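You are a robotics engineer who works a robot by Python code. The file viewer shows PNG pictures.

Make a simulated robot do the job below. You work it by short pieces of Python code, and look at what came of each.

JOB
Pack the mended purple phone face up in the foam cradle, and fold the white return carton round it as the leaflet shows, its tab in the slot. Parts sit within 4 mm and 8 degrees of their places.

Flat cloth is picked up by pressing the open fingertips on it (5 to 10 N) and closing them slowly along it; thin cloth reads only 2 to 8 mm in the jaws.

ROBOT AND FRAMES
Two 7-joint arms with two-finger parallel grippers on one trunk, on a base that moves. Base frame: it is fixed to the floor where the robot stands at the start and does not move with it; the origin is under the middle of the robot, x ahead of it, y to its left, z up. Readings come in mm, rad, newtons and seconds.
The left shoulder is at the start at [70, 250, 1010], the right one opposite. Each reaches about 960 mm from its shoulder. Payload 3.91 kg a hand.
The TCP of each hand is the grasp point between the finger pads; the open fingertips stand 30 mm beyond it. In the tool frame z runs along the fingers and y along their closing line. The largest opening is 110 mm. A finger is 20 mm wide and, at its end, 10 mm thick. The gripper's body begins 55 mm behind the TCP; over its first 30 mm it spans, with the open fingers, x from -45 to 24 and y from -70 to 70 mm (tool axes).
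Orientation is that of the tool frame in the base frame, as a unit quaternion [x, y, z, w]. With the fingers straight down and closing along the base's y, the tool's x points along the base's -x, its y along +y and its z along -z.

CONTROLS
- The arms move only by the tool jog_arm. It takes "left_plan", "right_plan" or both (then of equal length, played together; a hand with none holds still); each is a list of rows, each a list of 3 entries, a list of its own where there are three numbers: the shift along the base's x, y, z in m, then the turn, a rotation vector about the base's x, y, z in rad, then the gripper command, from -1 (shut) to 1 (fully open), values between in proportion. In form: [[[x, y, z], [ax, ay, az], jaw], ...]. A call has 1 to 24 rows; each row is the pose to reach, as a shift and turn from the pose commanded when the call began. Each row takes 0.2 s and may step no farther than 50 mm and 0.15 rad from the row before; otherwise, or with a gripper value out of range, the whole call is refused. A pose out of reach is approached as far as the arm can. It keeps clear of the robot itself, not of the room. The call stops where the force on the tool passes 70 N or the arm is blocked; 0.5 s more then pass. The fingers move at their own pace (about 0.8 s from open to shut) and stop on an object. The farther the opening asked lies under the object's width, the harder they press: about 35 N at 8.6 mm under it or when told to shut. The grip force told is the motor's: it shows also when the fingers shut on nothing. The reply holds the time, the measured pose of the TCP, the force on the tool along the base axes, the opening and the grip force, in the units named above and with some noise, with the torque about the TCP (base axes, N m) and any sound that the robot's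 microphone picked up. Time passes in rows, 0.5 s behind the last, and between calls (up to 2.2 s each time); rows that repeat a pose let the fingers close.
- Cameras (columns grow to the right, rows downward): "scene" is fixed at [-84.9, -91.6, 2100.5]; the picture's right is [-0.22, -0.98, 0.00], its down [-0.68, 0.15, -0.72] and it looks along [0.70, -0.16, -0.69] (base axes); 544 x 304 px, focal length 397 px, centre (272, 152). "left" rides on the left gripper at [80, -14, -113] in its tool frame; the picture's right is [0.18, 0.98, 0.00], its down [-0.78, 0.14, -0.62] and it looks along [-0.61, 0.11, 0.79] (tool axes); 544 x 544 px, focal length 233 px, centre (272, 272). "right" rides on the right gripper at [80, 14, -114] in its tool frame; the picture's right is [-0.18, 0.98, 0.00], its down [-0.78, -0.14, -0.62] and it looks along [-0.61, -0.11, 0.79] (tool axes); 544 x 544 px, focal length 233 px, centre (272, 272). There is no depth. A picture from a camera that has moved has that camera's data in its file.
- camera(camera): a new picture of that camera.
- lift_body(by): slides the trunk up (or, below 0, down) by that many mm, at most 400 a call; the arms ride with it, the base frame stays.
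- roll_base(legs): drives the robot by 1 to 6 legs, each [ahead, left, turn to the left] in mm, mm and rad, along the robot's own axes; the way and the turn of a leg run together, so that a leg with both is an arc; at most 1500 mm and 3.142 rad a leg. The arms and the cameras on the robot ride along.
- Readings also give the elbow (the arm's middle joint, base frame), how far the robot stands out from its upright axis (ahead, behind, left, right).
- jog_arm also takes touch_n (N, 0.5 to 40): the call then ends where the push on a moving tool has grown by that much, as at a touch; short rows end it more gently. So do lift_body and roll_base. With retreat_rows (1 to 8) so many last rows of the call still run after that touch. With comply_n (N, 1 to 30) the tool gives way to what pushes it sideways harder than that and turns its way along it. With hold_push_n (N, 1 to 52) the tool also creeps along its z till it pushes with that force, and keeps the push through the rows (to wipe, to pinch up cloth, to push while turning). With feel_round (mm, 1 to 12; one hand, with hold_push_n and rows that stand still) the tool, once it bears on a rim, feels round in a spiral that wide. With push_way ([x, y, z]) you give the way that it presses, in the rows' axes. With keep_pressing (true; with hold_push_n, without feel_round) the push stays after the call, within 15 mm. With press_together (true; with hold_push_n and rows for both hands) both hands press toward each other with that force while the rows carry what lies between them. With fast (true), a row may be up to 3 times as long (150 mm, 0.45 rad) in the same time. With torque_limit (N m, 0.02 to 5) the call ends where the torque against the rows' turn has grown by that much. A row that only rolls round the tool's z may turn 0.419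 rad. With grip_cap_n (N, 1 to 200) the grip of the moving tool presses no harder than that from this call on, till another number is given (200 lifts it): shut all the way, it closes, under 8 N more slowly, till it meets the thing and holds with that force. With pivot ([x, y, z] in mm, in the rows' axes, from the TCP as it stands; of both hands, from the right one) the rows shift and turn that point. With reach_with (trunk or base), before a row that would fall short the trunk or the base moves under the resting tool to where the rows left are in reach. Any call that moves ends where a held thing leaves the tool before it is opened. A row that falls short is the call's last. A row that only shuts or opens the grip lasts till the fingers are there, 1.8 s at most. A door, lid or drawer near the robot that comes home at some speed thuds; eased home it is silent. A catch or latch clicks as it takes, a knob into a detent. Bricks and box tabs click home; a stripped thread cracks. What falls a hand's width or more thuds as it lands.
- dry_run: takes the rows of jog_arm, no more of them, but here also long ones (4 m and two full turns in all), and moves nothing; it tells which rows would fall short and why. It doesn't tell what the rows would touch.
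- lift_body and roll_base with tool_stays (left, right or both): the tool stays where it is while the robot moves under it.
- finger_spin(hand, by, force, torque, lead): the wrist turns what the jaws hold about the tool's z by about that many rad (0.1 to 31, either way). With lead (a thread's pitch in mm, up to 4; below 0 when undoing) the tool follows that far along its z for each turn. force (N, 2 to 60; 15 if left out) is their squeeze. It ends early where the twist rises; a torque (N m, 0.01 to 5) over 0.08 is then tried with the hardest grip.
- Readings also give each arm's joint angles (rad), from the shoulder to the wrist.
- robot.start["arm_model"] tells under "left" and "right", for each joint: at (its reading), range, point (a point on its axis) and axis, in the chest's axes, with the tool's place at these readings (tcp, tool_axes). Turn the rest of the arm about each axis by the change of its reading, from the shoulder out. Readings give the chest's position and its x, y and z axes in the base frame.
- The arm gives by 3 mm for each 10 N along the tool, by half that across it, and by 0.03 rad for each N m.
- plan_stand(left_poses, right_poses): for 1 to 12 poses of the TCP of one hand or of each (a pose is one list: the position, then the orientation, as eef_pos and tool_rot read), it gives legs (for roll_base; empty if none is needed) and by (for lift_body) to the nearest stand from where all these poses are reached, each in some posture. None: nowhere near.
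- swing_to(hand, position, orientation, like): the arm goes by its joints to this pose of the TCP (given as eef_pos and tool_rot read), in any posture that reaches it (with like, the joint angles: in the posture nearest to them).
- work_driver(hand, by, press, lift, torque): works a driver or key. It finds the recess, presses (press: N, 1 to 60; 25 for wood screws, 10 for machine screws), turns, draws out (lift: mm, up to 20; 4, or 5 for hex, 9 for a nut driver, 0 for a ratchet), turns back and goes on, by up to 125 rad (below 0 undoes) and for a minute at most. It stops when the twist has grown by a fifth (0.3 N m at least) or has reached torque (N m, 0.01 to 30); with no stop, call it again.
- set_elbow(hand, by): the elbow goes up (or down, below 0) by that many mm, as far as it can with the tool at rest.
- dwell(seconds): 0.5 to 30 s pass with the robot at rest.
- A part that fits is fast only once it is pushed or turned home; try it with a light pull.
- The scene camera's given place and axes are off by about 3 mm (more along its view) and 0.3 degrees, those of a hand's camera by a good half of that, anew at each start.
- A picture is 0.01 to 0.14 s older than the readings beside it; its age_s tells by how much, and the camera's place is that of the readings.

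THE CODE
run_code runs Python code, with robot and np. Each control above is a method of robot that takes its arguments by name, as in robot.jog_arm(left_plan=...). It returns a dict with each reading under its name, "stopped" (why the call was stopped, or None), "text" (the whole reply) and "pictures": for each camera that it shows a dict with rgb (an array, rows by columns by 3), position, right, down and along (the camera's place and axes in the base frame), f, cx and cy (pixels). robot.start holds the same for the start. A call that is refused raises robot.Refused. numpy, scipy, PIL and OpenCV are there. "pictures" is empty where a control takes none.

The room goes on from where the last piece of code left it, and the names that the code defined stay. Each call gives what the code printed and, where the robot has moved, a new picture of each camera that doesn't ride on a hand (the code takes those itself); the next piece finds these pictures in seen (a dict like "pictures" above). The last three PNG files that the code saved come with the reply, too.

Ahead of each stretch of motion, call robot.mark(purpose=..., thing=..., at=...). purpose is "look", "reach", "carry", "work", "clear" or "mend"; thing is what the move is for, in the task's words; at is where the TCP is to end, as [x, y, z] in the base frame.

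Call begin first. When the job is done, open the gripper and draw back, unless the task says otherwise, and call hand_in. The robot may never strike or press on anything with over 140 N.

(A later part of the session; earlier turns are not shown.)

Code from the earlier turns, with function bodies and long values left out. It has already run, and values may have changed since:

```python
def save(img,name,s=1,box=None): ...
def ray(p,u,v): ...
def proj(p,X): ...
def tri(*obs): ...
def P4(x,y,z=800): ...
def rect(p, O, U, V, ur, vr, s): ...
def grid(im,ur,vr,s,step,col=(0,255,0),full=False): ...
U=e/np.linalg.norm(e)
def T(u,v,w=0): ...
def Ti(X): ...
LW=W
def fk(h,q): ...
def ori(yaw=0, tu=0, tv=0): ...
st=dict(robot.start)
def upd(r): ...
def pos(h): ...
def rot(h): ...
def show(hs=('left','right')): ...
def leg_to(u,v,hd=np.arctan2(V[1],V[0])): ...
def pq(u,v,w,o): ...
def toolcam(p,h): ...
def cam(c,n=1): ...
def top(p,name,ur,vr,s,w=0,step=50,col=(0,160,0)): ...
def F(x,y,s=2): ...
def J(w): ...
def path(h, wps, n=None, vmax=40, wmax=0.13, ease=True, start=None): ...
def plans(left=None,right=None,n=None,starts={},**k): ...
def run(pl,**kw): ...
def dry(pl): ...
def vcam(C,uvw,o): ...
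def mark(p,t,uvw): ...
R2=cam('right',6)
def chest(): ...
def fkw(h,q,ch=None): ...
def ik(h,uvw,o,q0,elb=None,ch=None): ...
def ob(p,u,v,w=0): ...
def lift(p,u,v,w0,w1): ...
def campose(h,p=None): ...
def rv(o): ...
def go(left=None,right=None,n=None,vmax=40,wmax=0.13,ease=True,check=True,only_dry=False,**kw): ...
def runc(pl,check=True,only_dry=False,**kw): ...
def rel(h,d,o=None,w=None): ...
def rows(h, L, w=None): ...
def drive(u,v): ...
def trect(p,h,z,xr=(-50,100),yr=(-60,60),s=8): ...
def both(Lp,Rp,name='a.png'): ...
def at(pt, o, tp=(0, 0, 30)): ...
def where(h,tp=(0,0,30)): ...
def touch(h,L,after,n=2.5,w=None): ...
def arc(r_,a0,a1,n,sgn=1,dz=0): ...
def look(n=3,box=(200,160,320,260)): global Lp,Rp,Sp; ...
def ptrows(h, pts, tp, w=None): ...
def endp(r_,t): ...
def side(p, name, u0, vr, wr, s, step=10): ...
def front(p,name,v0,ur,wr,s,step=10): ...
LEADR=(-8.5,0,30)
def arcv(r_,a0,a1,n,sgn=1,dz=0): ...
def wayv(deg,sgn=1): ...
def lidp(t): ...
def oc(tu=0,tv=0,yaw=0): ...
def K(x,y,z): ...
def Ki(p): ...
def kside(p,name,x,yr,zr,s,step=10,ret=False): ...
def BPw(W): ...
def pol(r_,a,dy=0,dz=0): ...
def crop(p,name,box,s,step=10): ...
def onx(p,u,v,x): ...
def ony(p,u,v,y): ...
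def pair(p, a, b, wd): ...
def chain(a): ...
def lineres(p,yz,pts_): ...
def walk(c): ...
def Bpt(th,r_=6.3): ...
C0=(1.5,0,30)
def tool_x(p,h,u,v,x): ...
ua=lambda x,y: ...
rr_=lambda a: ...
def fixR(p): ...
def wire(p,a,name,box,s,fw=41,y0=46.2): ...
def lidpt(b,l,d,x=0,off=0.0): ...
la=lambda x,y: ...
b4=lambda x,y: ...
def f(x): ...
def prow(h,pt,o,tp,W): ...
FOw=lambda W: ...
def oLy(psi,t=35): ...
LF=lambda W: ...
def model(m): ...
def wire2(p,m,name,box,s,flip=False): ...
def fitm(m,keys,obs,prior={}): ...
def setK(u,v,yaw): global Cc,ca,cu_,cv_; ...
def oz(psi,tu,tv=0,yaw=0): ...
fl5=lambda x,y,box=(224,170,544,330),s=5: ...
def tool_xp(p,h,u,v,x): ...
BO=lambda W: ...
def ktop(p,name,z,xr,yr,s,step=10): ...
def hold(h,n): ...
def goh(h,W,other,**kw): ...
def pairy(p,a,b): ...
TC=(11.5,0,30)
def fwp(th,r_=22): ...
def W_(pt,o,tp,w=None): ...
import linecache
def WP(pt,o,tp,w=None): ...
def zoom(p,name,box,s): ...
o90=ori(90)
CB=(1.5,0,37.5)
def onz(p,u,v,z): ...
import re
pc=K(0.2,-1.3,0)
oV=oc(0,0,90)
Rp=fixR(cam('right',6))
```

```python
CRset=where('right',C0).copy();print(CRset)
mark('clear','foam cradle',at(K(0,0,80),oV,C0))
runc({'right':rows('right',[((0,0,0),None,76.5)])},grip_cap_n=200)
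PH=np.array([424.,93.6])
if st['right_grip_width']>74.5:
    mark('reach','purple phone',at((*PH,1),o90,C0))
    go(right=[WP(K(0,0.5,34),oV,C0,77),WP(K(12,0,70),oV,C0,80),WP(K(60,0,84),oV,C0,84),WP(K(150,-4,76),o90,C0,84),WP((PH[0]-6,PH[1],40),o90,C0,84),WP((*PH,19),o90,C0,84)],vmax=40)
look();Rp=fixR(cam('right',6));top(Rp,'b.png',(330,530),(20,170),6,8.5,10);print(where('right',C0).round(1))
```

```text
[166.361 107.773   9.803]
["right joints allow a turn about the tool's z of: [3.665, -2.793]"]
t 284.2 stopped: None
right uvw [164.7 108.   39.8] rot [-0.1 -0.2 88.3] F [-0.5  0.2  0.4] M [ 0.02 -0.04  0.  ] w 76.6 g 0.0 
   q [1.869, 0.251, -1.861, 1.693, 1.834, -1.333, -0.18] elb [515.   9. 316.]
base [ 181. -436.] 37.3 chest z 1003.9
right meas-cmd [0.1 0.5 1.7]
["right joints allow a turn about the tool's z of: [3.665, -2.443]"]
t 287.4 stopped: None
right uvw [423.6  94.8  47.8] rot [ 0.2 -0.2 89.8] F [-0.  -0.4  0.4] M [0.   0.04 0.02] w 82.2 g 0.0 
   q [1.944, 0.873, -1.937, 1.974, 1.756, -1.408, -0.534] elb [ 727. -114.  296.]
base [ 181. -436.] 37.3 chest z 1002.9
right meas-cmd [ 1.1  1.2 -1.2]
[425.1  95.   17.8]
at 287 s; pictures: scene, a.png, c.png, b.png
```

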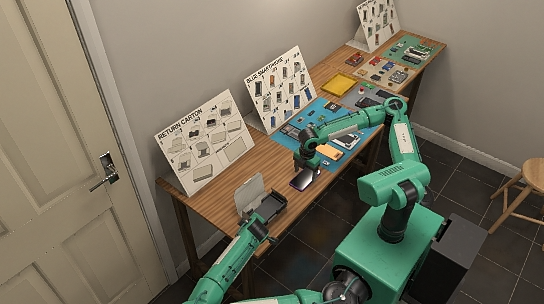

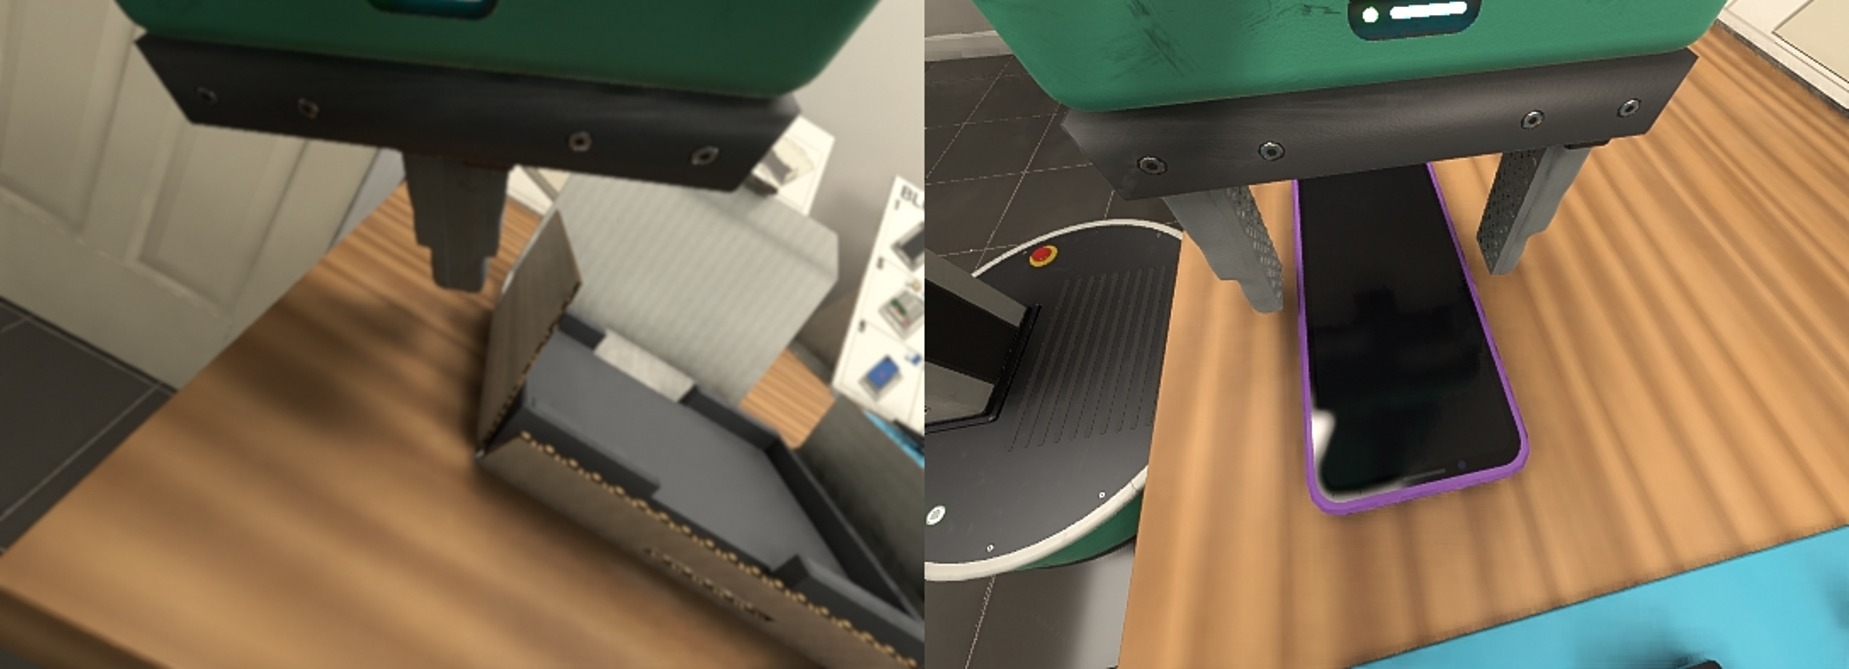

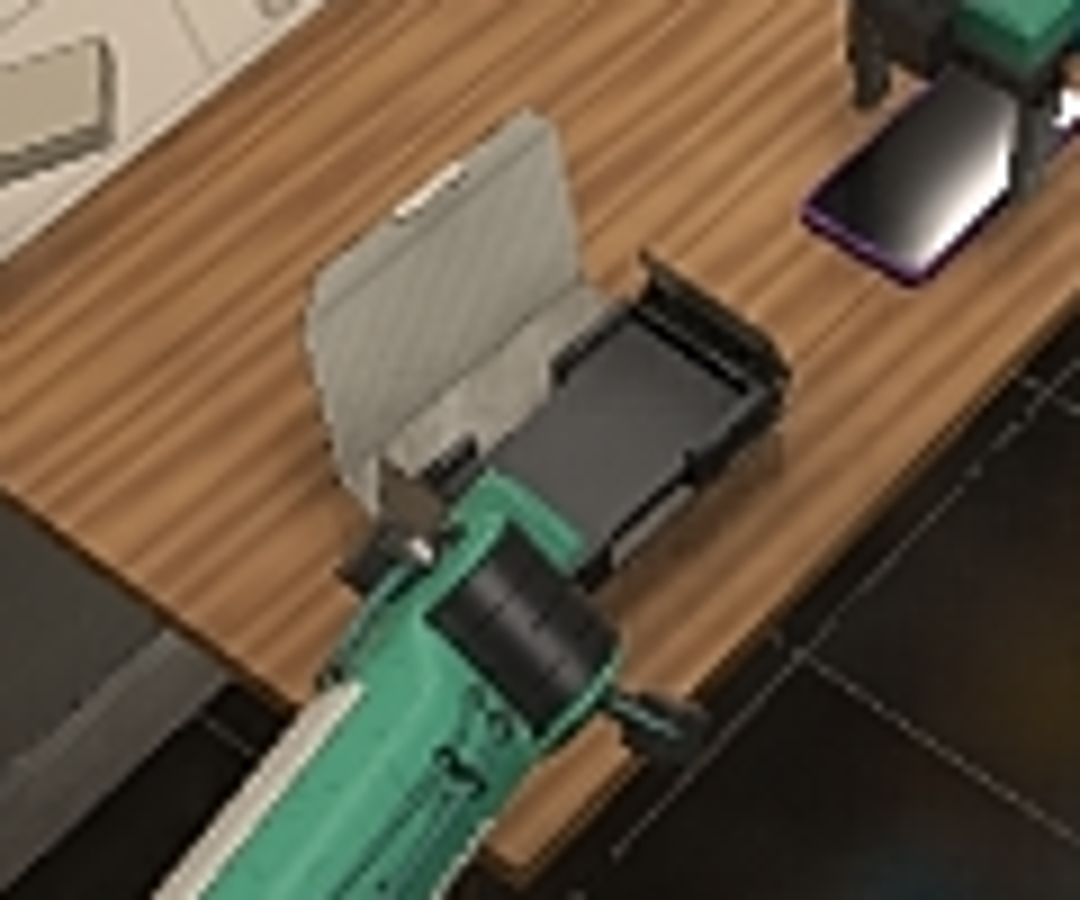

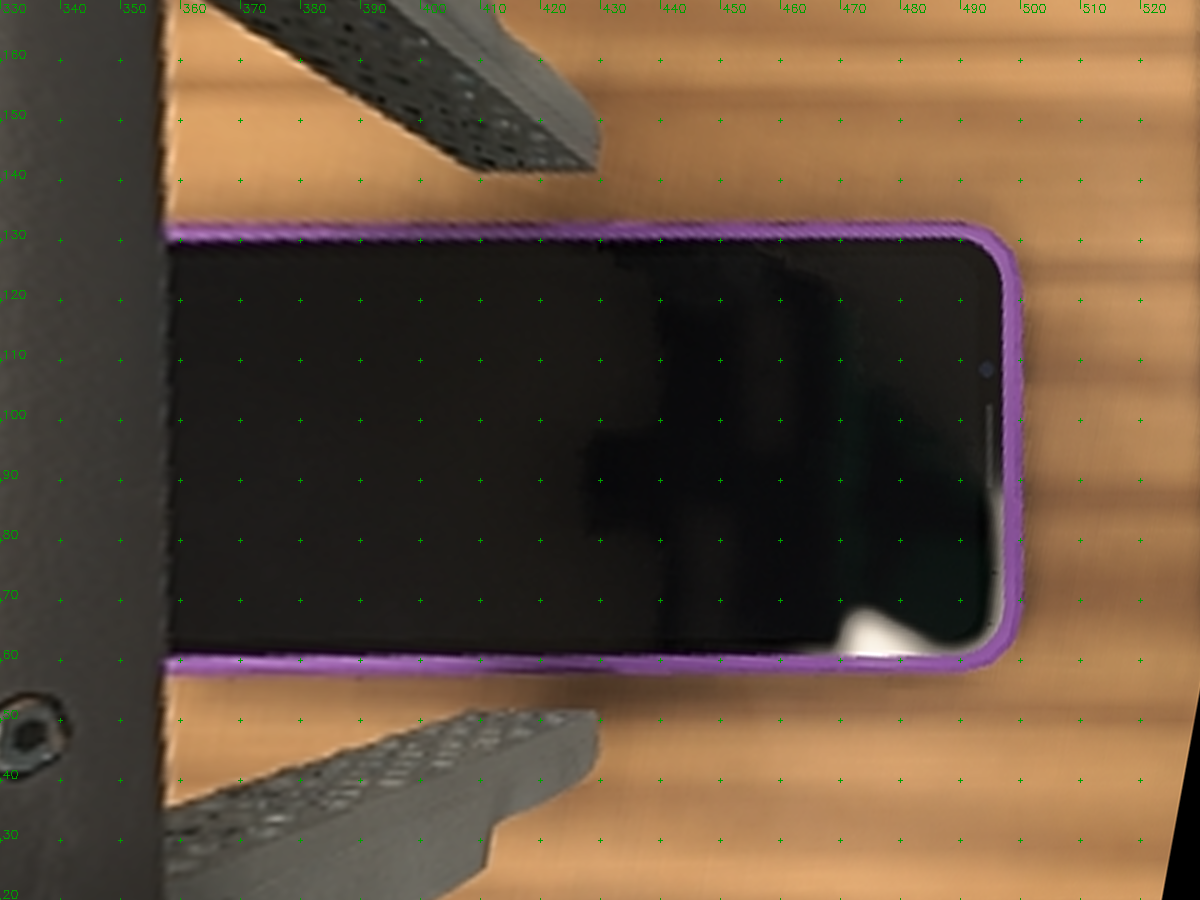

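```python
r=runc({'right':rows('right',[(0,0,-7),(0,0,-13),(0,0,-16.5),(0,0,-17.6)])})
print(where('right',C0).round(1))
if abs(st['right_wrist_force'][2])<4 and where('right',C0)[2]<2.2:
    r=runc({'right':rows('right',[((0,0,0),None,55)])},grip_cap_n=20)
Pg=where('right',C0);print(Pg.round(1))
Rp=fixR(cam('right',6));top(Rp,'b.png',(330,530),(20,170),6,8.5,10)
```

```text
["right joints allow a turn about the tool's z of: [3.491, -2.443]"]
t 288.4 stopped: None
right uvw [423.7  93.6  31.4] rot [ 0.2 -0.2 89.8] F [-0.1  0.6  0.3] M [ 0.03  0.   -0.01] w 82.2 g 0.0 
   q [1.918, 0.876, -1.946, 1.981, 1.726, -1.388, -0.527] elb [ 729. -112.  287.]
base [ 181. -436.] 37.3 chest z 1002.9
right meas-cmd [ 1.2 -0.  -0. ]
[425.2  93.7   1.4]
["right joints allow a turn about the tool's z of: [3.491, -2.443]"]
t 289.2 stopped: None
right uvw [424.6  93.7  31.6] rot [ 0.1 -0.  90.1] F [-0.3 -0.   0.5] M [0.02 0.06 0.01] w 73.7 g 17.2 
   q [1.915, 0.874, -1.946, 1.977, 1.728, -1.388, -0.529] elb [ 728. -109.  288.]
base [ 181. -436.] 37.3 chest z 1002.9
right meas-cmd [2.1 0.1 0.2]
[426.   93.7   1.6]
at 289 s; pictures: scene, b.png
```

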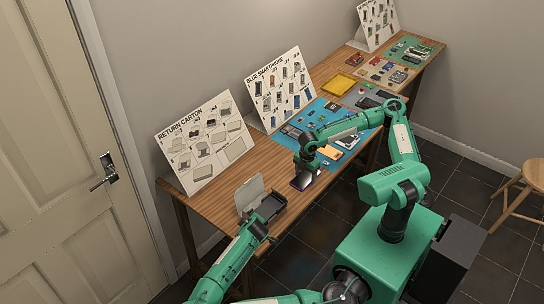

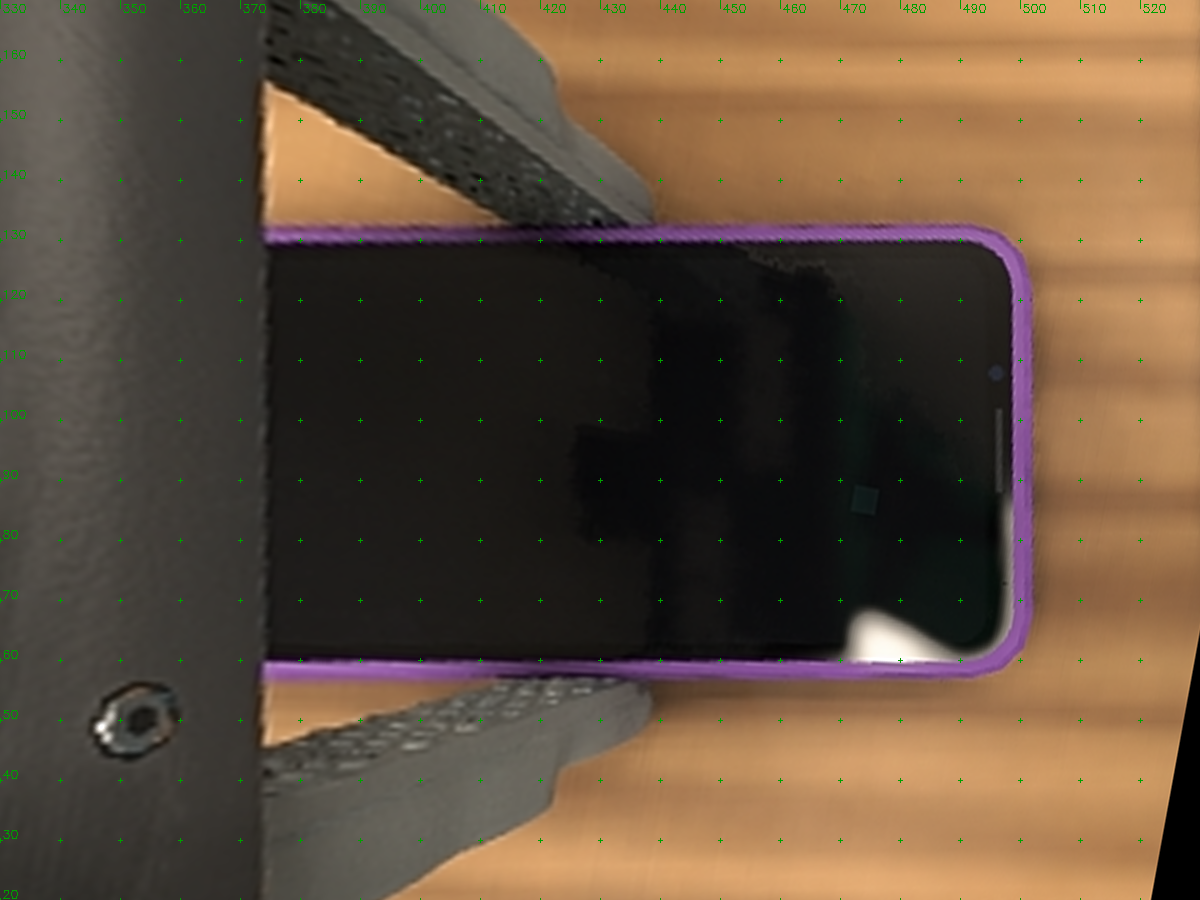

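```python
PB=(1.5,0,31.6)
mark('carry','purple phone',at(K(0,0.5,16),oV,PB))
go(right=[WP((420,94,22),o90,PB),WP(K(215,-4,66),o90,PB),WP(K(160,-2,80),oV,PB),WP(K(40,0,81),oV,PB),WP(K(1,0,77),oV,PB),WP(K(-1,0.5,62),oV,PB),WP(K(-0.5,0.8,30),oV,PB)],vmax=32)
look();Rp=fixR(cam('right',6));print(Ki(where('right',PB)).round(1));ktop(Rp,'b.png',26,(-20,100),(-65,65),9)
```

```text
["right joints allow a turn about the tool's z of: [3.665, -2.793]"]
t 292.9 stopped: None
right uvw [165.2 108.9  61.7] rot [-0.2 -0.1 88.6] F [-0.2 -0.4 -1.1] M [ 0.01  0.04 -0.03] w 73.7 g 17.6 
   q [1.901, 0.251, -1.843, 1.681, 1.871, -1.36, -0.199] elb [516.   7. 325.]
base [ 181. -436.] 37.3 chest z 1004.2
right meas-cmd [1.2 1.1 0.1]
[ 0.7  1.9 30.1]
at 293 s; pictures: scene, a.png, c.png, b.png
```

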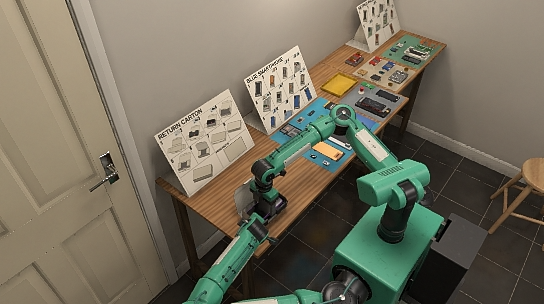

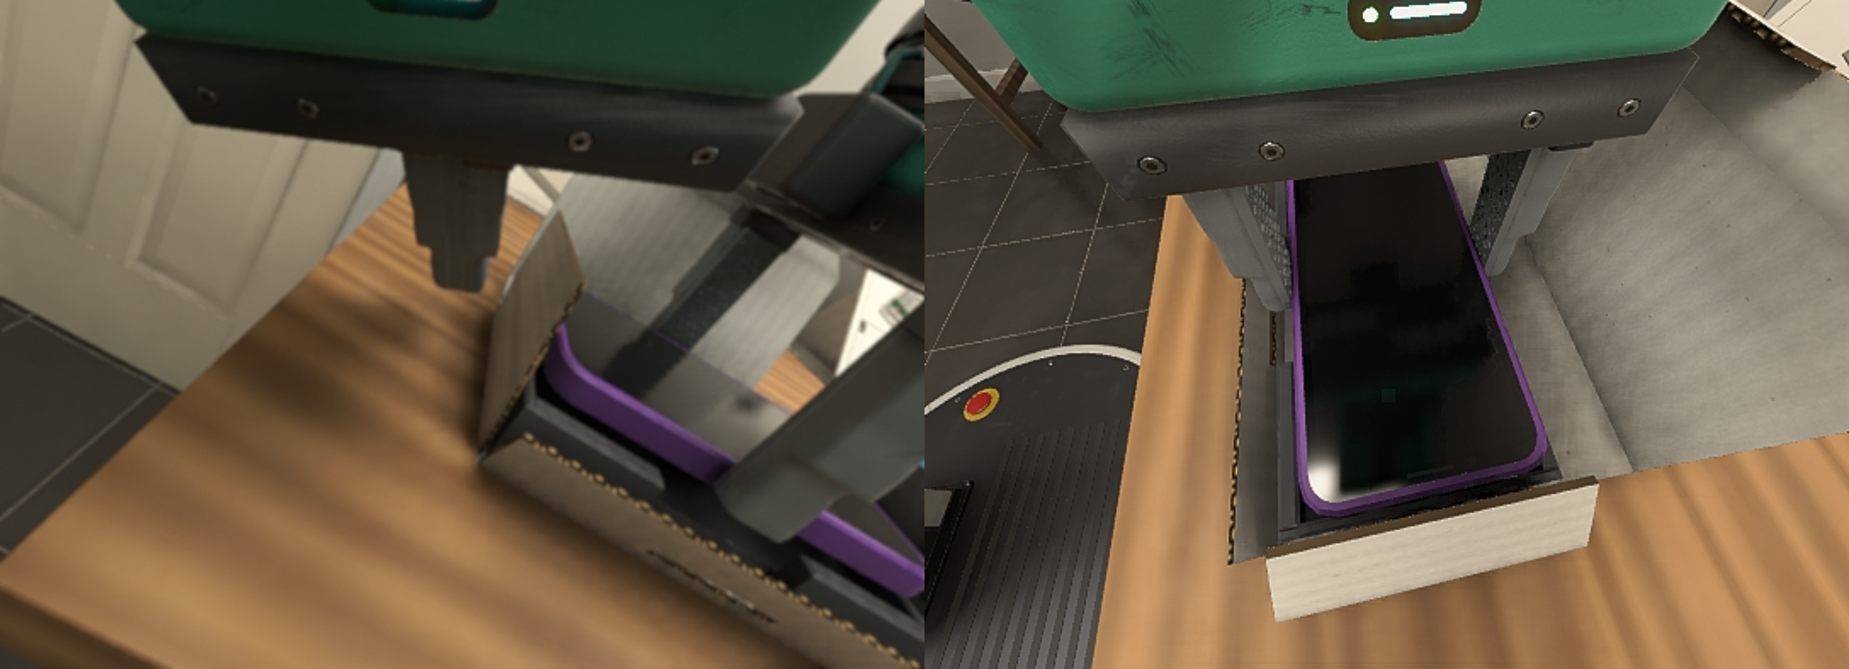

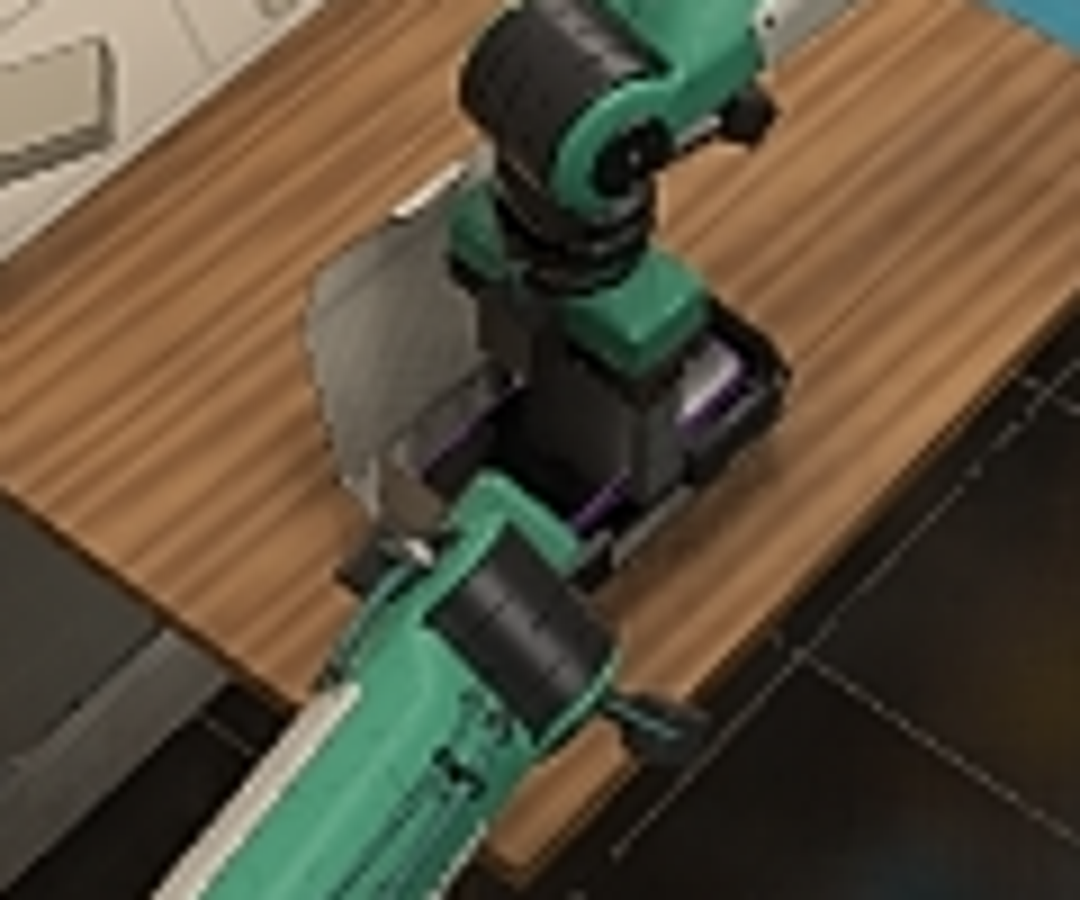

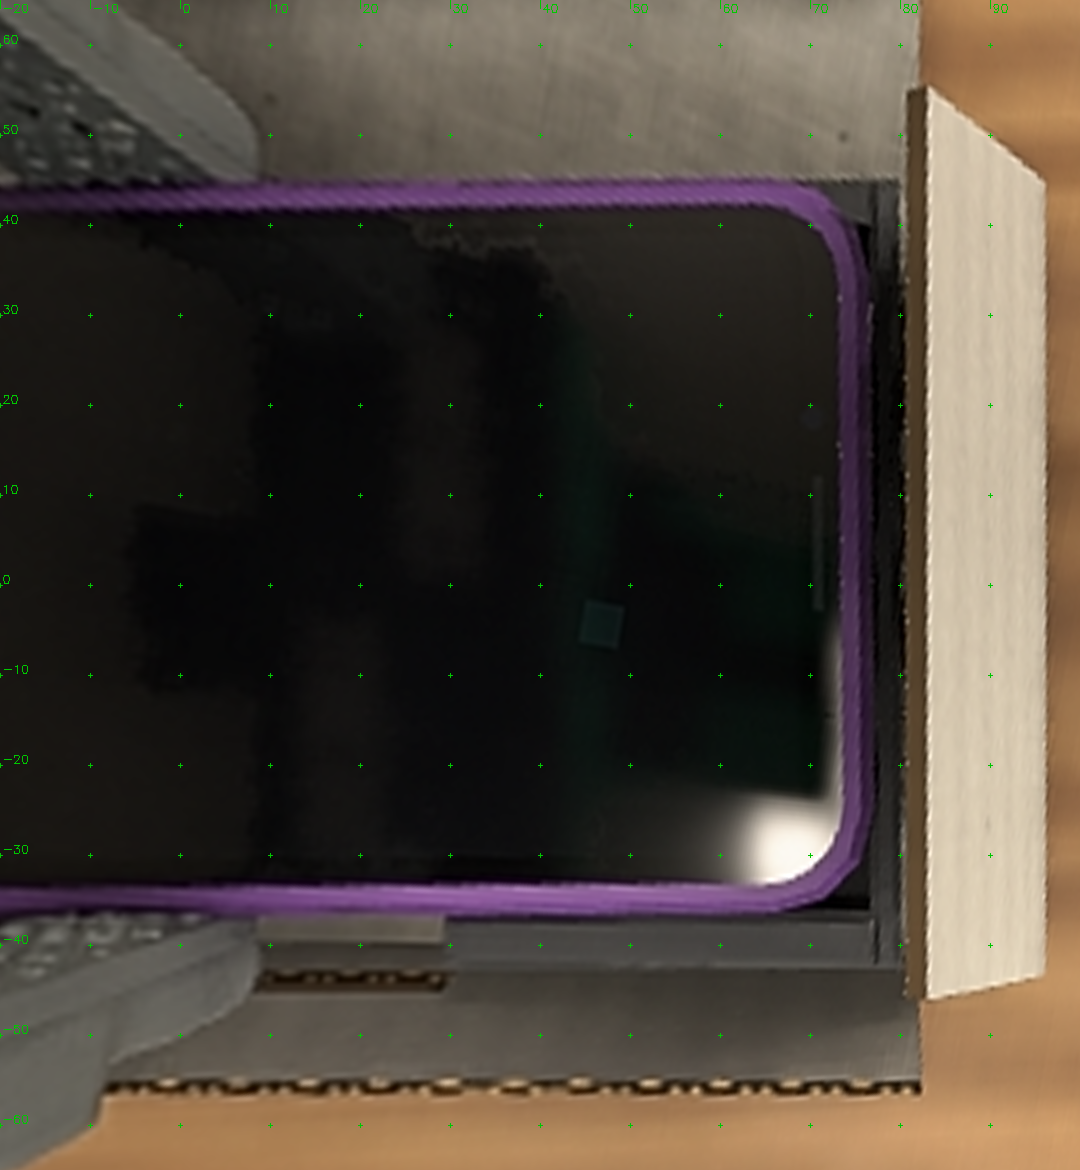

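```python
rz=(0.1,0,-0.4)
r=runc({'right':rows('right',[((-0.6,-0.9,-0.8),rz),((-0.6,-0.9,-2),rz)]+[((-0.6,-0.9,-z),rz) for z in np.arange(3.5,18,1.5)])},touch_n=3.5)
look();Rp=fixR(cam('right',6));print(Ki(where('right',PB)).round(1));ktop(Rp,'b.png',26,(-20,100),(-65,65),9)
```

```text
["right joints allow a turn about the tool's z of: [3.665, -2.793]", "stopped in row 12 (right hand): the force on the tool changed by as much as was asked; the commanded pose now lies on the row's line, as far along as the tool got"]
t 296.1 stopped: stopped in row 12 (right hand): the force on the tool changed by as much as was asked; the commanded pose now lies on the row's line, as far along as the tool got
right uvw [163.8 107.6  47.2] rot [ 0.1 -0.  88.2] F [ 0.8  0.1 -1.4] M [ 0.04  0.02 -0.01] w 73.7 g 18.2 
   q [1.88, 0.25, -1.852, 1.689, 1.847, -1.342, -0.18] elb [513.   8. 318.]
base [ 181. -436.] 37.3 chest z 1004.1
right meas-cmd [0. 0. 0.]
[-0.7  0.6 15.6]
at 296 s; pictures: scene, a.png, c.png, b.png
```

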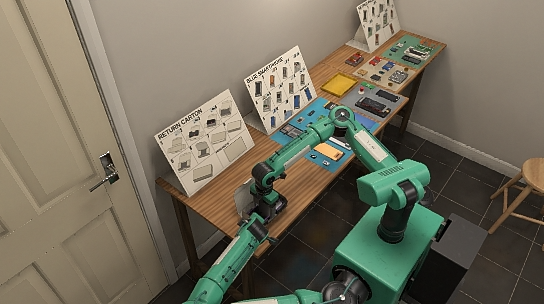

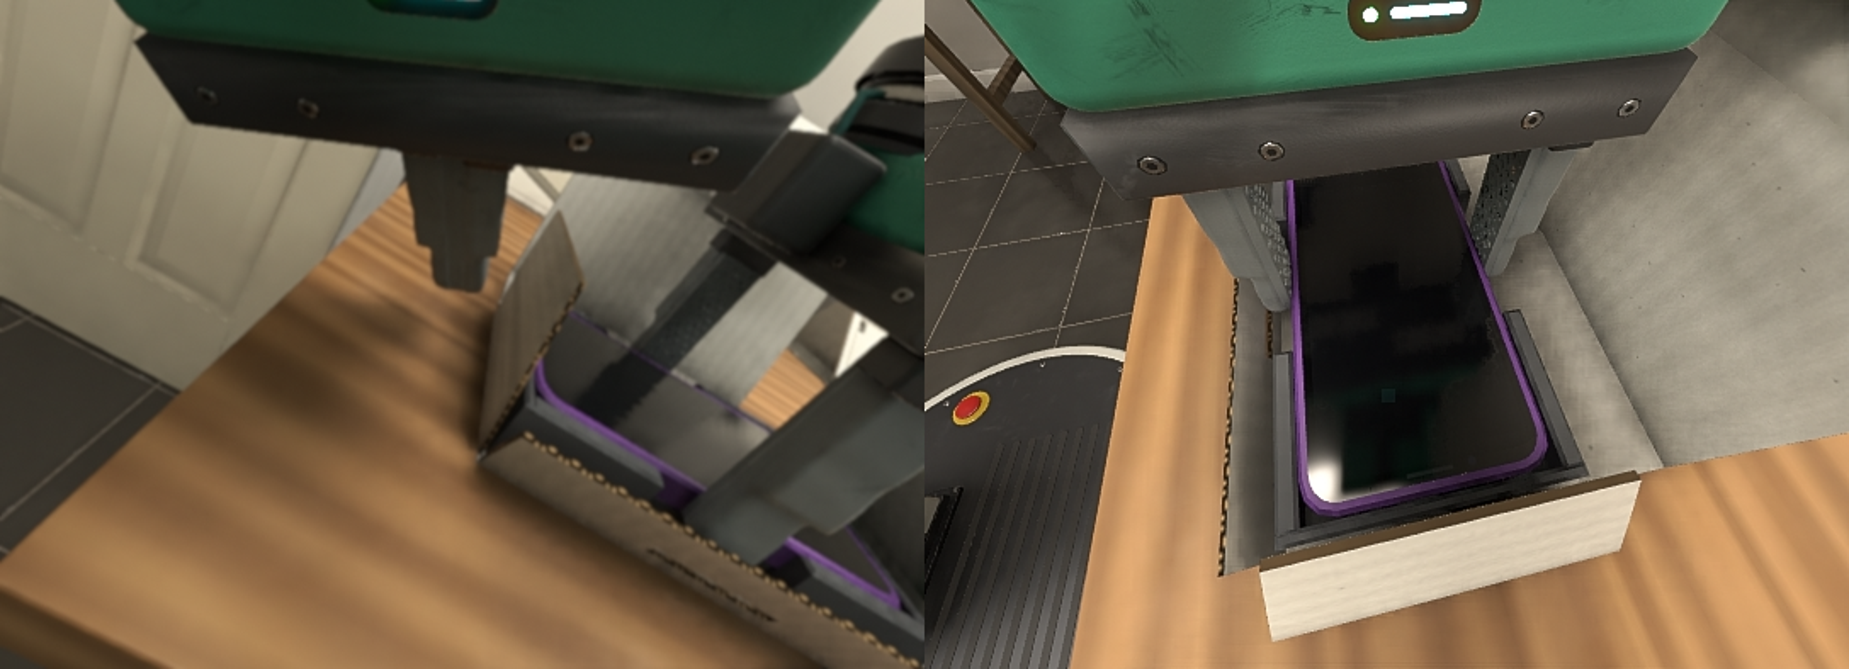

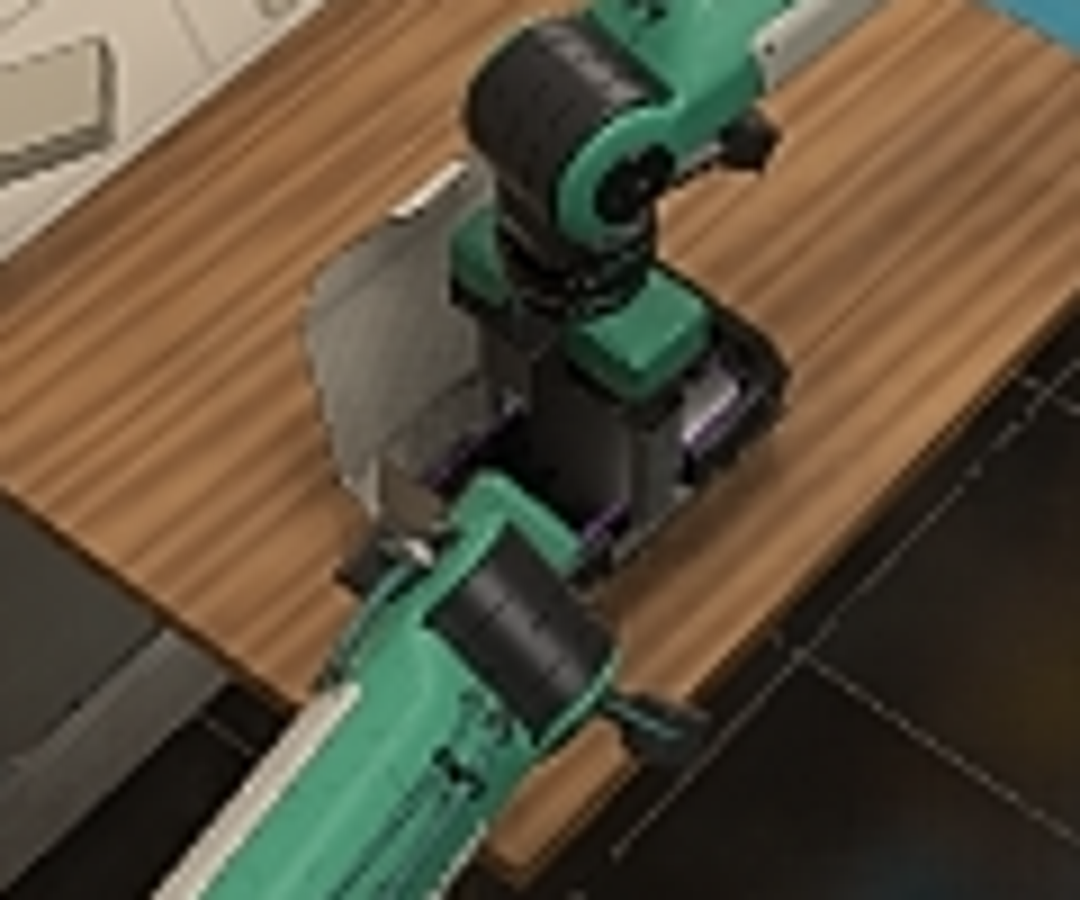

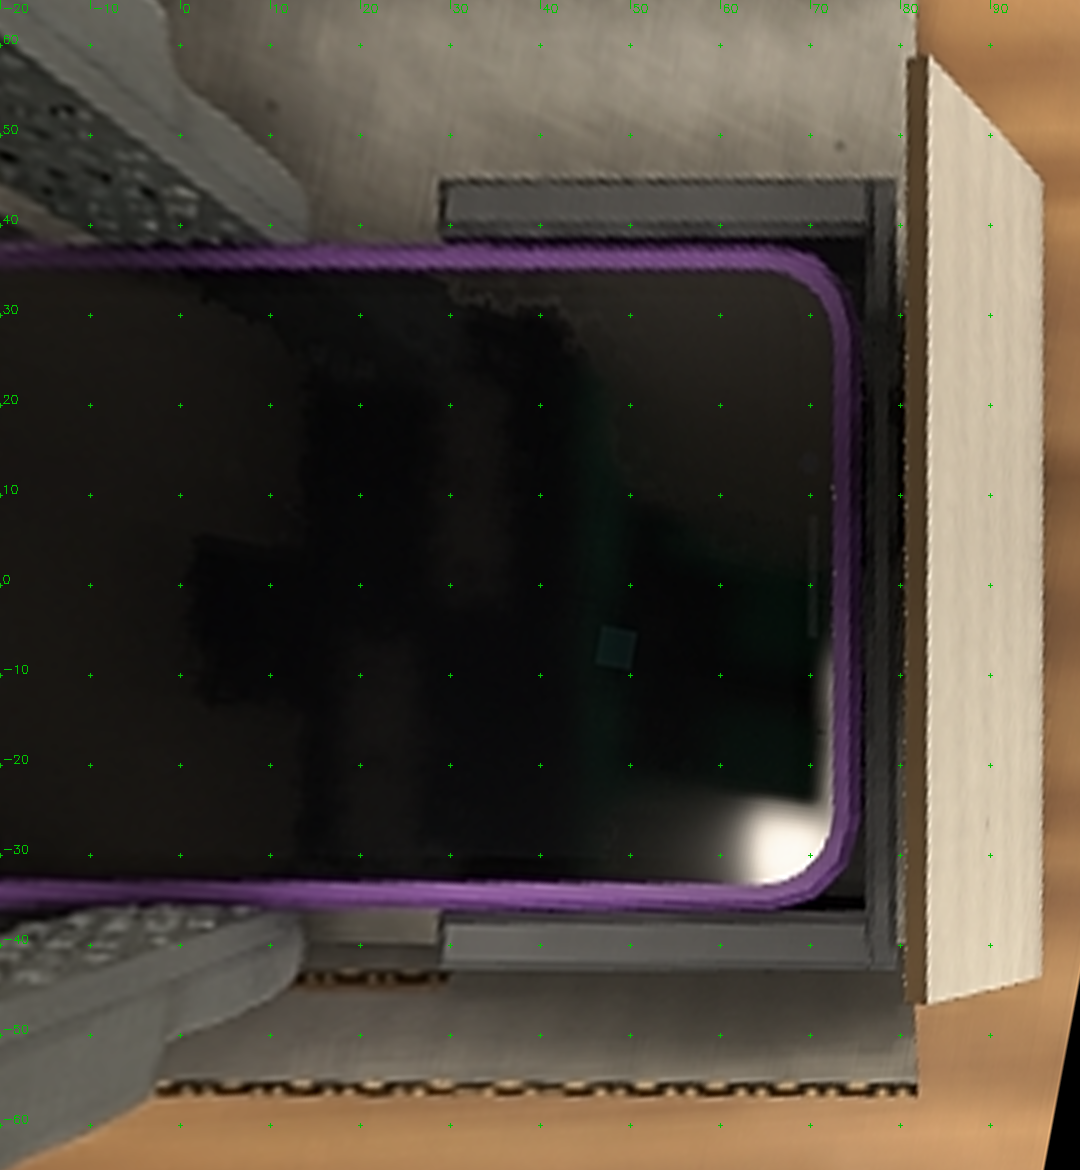

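```python
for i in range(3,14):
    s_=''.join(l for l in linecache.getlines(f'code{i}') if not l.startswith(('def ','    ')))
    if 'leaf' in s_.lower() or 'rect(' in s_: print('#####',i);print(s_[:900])
pics={k:v for k,v in globals().items() if isinstance(v,dict) and 'rgb' in v}
print({k:Ti(np.array(v['position'])).round().tolist() for k,v in pics.items()})
```

```text
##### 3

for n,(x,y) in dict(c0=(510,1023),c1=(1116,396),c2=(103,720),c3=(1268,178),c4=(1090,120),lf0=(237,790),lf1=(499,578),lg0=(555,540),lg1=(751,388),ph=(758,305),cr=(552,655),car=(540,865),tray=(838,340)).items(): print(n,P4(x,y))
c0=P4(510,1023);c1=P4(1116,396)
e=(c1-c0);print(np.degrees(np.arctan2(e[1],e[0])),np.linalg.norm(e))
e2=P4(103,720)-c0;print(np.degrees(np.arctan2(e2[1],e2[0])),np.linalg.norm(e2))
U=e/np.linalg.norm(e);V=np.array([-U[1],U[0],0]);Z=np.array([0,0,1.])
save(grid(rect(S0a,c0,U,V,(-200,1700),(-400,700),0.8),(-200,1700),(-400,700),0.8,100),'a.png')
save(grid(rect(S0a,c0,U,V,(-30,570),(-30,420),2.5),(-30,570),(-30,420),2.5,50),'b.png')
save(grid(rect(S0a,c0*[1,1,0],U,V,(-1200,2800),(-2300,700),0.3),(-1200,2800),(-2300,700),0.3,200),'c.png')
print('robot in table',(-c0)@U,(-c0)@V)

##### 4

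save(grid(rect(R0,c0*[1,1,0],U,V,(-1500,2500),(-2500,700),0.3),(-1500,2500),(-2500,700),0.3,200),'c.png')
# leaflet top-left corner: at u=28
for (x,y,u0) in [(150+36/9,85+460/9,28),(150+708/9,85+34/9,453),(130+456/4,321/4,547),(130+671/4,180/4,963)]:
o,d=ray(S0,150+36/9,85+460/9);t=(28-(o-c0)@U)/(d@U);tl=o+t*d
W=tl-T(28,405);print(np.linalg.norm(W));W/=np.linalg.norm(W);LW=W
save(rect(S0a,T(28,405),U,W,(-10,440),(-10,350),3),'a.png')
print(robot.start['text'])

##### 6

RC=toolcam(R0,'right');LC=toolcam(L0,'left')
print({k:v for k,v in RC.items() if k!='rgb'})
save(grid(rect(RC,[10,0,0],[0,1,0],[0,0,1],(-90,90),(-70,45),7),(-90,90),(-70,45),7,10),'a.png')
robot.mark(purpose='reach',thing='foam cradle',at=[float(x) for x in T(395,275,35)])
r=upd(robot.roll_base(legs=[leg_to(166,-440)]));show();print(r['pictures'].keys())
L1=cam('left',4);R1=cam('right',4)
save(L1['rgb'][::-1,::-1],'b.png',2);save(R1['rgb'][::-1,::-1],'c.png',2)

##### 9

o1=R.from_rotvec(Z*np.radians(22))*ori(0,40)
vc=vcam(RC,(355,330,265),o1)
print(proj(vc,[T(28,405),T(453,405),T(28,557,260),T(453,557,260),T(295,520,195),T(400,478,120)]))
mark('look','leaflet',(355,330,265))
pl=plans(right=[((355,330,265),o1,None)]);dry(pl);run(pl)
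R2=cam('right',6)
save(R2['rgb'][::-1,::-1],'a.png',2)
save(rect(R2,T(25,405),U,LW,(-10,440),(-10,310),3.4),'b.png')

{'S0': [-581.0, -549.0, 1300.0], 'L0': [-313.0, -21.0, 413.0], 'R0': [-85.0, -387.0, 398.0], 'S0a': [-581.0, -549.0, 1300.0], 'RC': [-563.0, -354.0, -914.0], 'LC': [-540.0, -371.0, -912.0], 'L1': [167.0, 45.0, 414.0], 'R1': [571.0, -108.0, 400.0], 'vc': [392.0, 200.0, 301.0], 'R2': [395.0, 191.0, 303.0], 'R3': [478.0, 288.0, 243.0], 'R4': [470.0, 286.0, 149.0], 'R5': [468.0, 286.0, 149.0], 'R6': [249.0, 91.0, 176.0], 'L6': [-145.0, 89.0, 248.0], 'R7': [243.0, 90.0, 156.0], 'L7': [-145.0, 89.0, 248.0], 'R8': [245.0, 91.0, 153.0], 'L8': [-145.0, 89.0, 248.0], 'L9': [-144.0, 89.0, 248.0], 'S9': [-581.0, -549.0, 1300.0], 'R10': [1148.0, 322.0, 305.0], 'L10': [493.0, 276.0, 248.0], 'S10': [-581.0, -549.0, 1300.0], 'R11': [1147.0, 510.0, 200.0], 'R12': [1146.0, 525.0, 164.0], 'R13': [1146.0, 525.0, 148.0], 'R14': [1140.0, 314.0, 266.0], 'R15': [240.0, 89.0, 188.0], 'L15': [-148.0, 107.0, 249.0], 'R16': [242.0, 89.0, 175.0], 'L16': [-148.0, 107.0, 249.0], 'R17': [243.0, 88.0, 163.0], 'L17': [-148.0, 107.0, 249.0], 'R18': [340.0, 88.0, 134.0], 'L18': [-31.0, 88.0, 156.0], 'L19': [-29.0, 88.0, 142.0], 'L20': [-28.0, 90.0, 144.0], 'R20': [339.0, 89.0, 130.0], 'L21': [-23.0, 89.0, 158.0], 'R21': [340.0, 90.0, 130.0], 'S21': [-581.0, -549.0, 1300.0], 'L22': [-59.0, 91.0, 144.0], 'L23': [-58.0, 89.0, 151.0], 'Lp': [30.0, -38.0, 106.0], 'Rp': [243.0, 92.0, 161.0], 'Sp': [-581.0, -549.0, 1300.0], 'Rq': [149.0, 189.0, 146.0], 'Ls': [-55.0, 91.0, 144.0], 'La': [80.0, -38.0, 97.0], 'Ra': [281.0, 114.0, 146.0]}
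at 296 s; pictures: none, as the robot has not moved
```

```python
save(rect(R2,T(25,405),U,LW,(-10,440),(-10,310),3.8),'b.png')
```

```text
at 296 s; pictures: b.png
```

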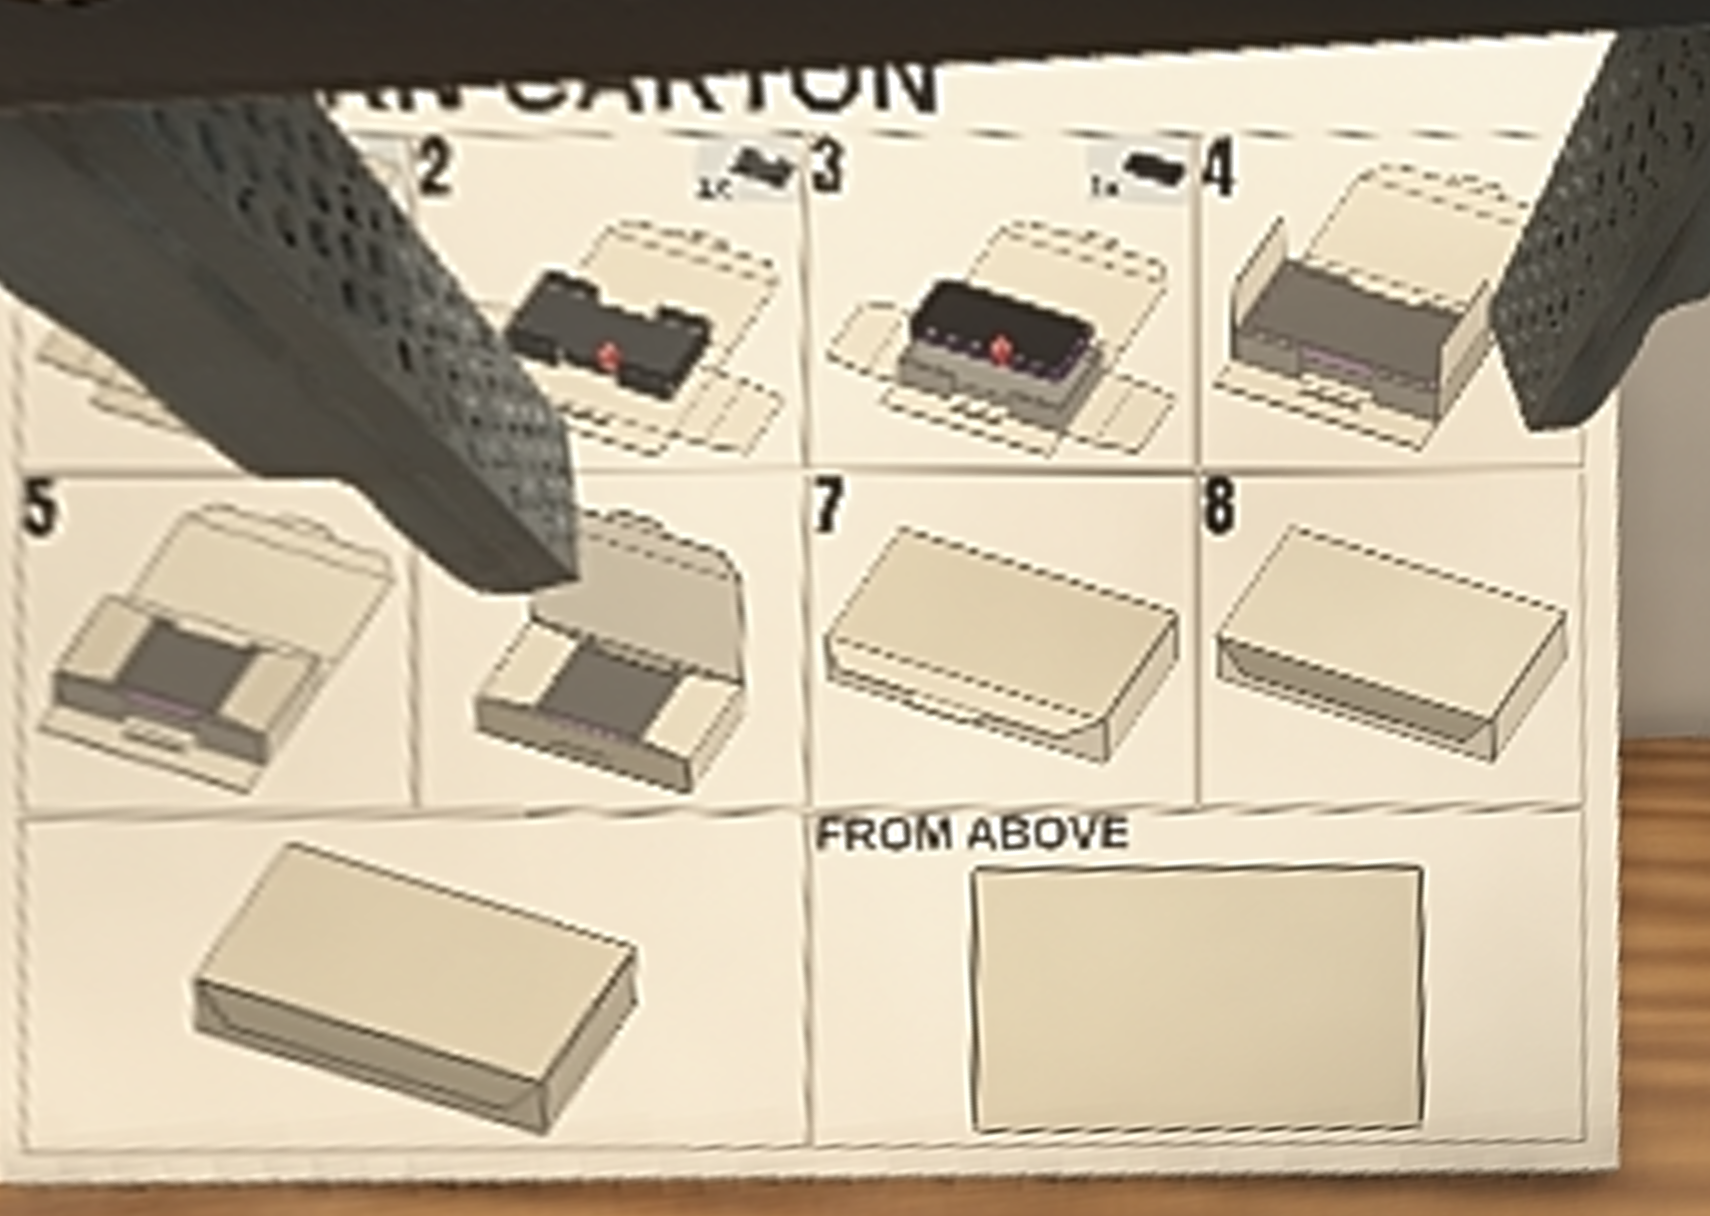

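```python
pc=K(0.2,0.8,0);setK(pc[0],pc[1],-1.6);oV=oc(0,0,90)
o50=oc(50);oR8=oc(-8,5,90)
LI=lambda W:(11.5,W/2,30)
# reach check for the later grip across the left end
oG=oLy(90,45);pG=at(K(-72,0,16),oG,LEADR)
print(robot.dry_run(left_plan=[prow('left',K(0,-30,29),o50,TC,110),prow('left',K(-20,-90,50),o50,TC,110),prow('left',K(-110,-60,40),oLy(45,45),TC,110),prow('left',K(-110,0,18),oG,LEADR,110),prow('left',K(-72,0,16),oG,LEADR,110)])['text'])
mark('clear','purple phone',at(K(20,0,70),oV,C0))
runc({'right':rows('right',[((0,0,-0.5),None,79)])},grip_cap_n=200)
if st['right_grip_width']>77:
    mark('reach','side flaps of the white return carton',at(K(92,10,50),oR8,LEADR))
    Rw=[WP(K(-0.5,0,38),oV,C0,79),WP(K(18,2,66),oV,C0,50),WP(K(58,6,79),oc(-2,2,90),LEADR,0),WP(K(92,9,76),oc(-4,4,90),LEADR,0),WP(K(97,10,52),oc(-5,5,90),LEADR,0)]
    Lw=[WP(K(-116,-22,58),oc(39,-18),TC,0),WP(K(-104,-30,81),oc(44,-10),TC,15),WP(K(-62,-31,83),oc(49,-2),TC,100),WP(K(-40,-30,76),o50,TC,110)]
    r=go(left=Lw,right=Rw,vmax=28)
look();print(Ki(where('left',LI(110))).round(1),Ki(where('right',LEADR)).round(1))
```

```text
every row is in reach
["right joints allow a turn about the tool's z of: [3.665, -2.793]"]
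t 296.6 stopped: None
right uvw [163.9 106.2  47.9] rot [-0.  -0.1 88.2] F [ 0.1  0.4 -0.7] M [ 0.03 -0.03  0.03] w 78.7 g 0.1 
   q [1.88, 0.251, -1.852, 1.691, 1.848, -1.342, -0.178] elb [513.   8. 318.]
base [ 181. -436.] 37.3 chest z 1004.2
right meas-cmd [ 0.1 -1.3  1.2]
["left joints allow a turn about the tool's z of: [5.585, -1.571]", "right joints allow a turn about the tool's z of: [3.84, -2.618]"]
t 299.4 stopped: None
left uvw [127.5  63.6 104.5] rot [50.4 -0.5 -1.7] F [ 1.2 -0.2 -0.4] M [-0.03  0.04 -0.01] w 109.6 g 0.1 
   q [1.951, 0.454, -1.848, 2.344, 0.895, -1.541, 1.944] elb [-223.  -19.  336.]
right uvw [274.5 117.1  82.1] rot [ 0.2  8.  88.4] F [-0.2 -0.1  1. ] M [-0.02  0.    0.01] w 0.2 g 27.9 
   q [1.895, 0.541, -1.813, 1.768, 1.941, -1.398, -0.389] elb [622. -34. 314.]
base [ 181. -436.] 37.3 chest z 1003.0
left meas-cmd [2.5 0.3 0.4]
right meas-cmd [-0.1 -0.3  1.1]
[-92.6 -29.4  76.8] [96.8  9.7 53.1]
at 299 s; pictures: scene, a.png, c.png
```

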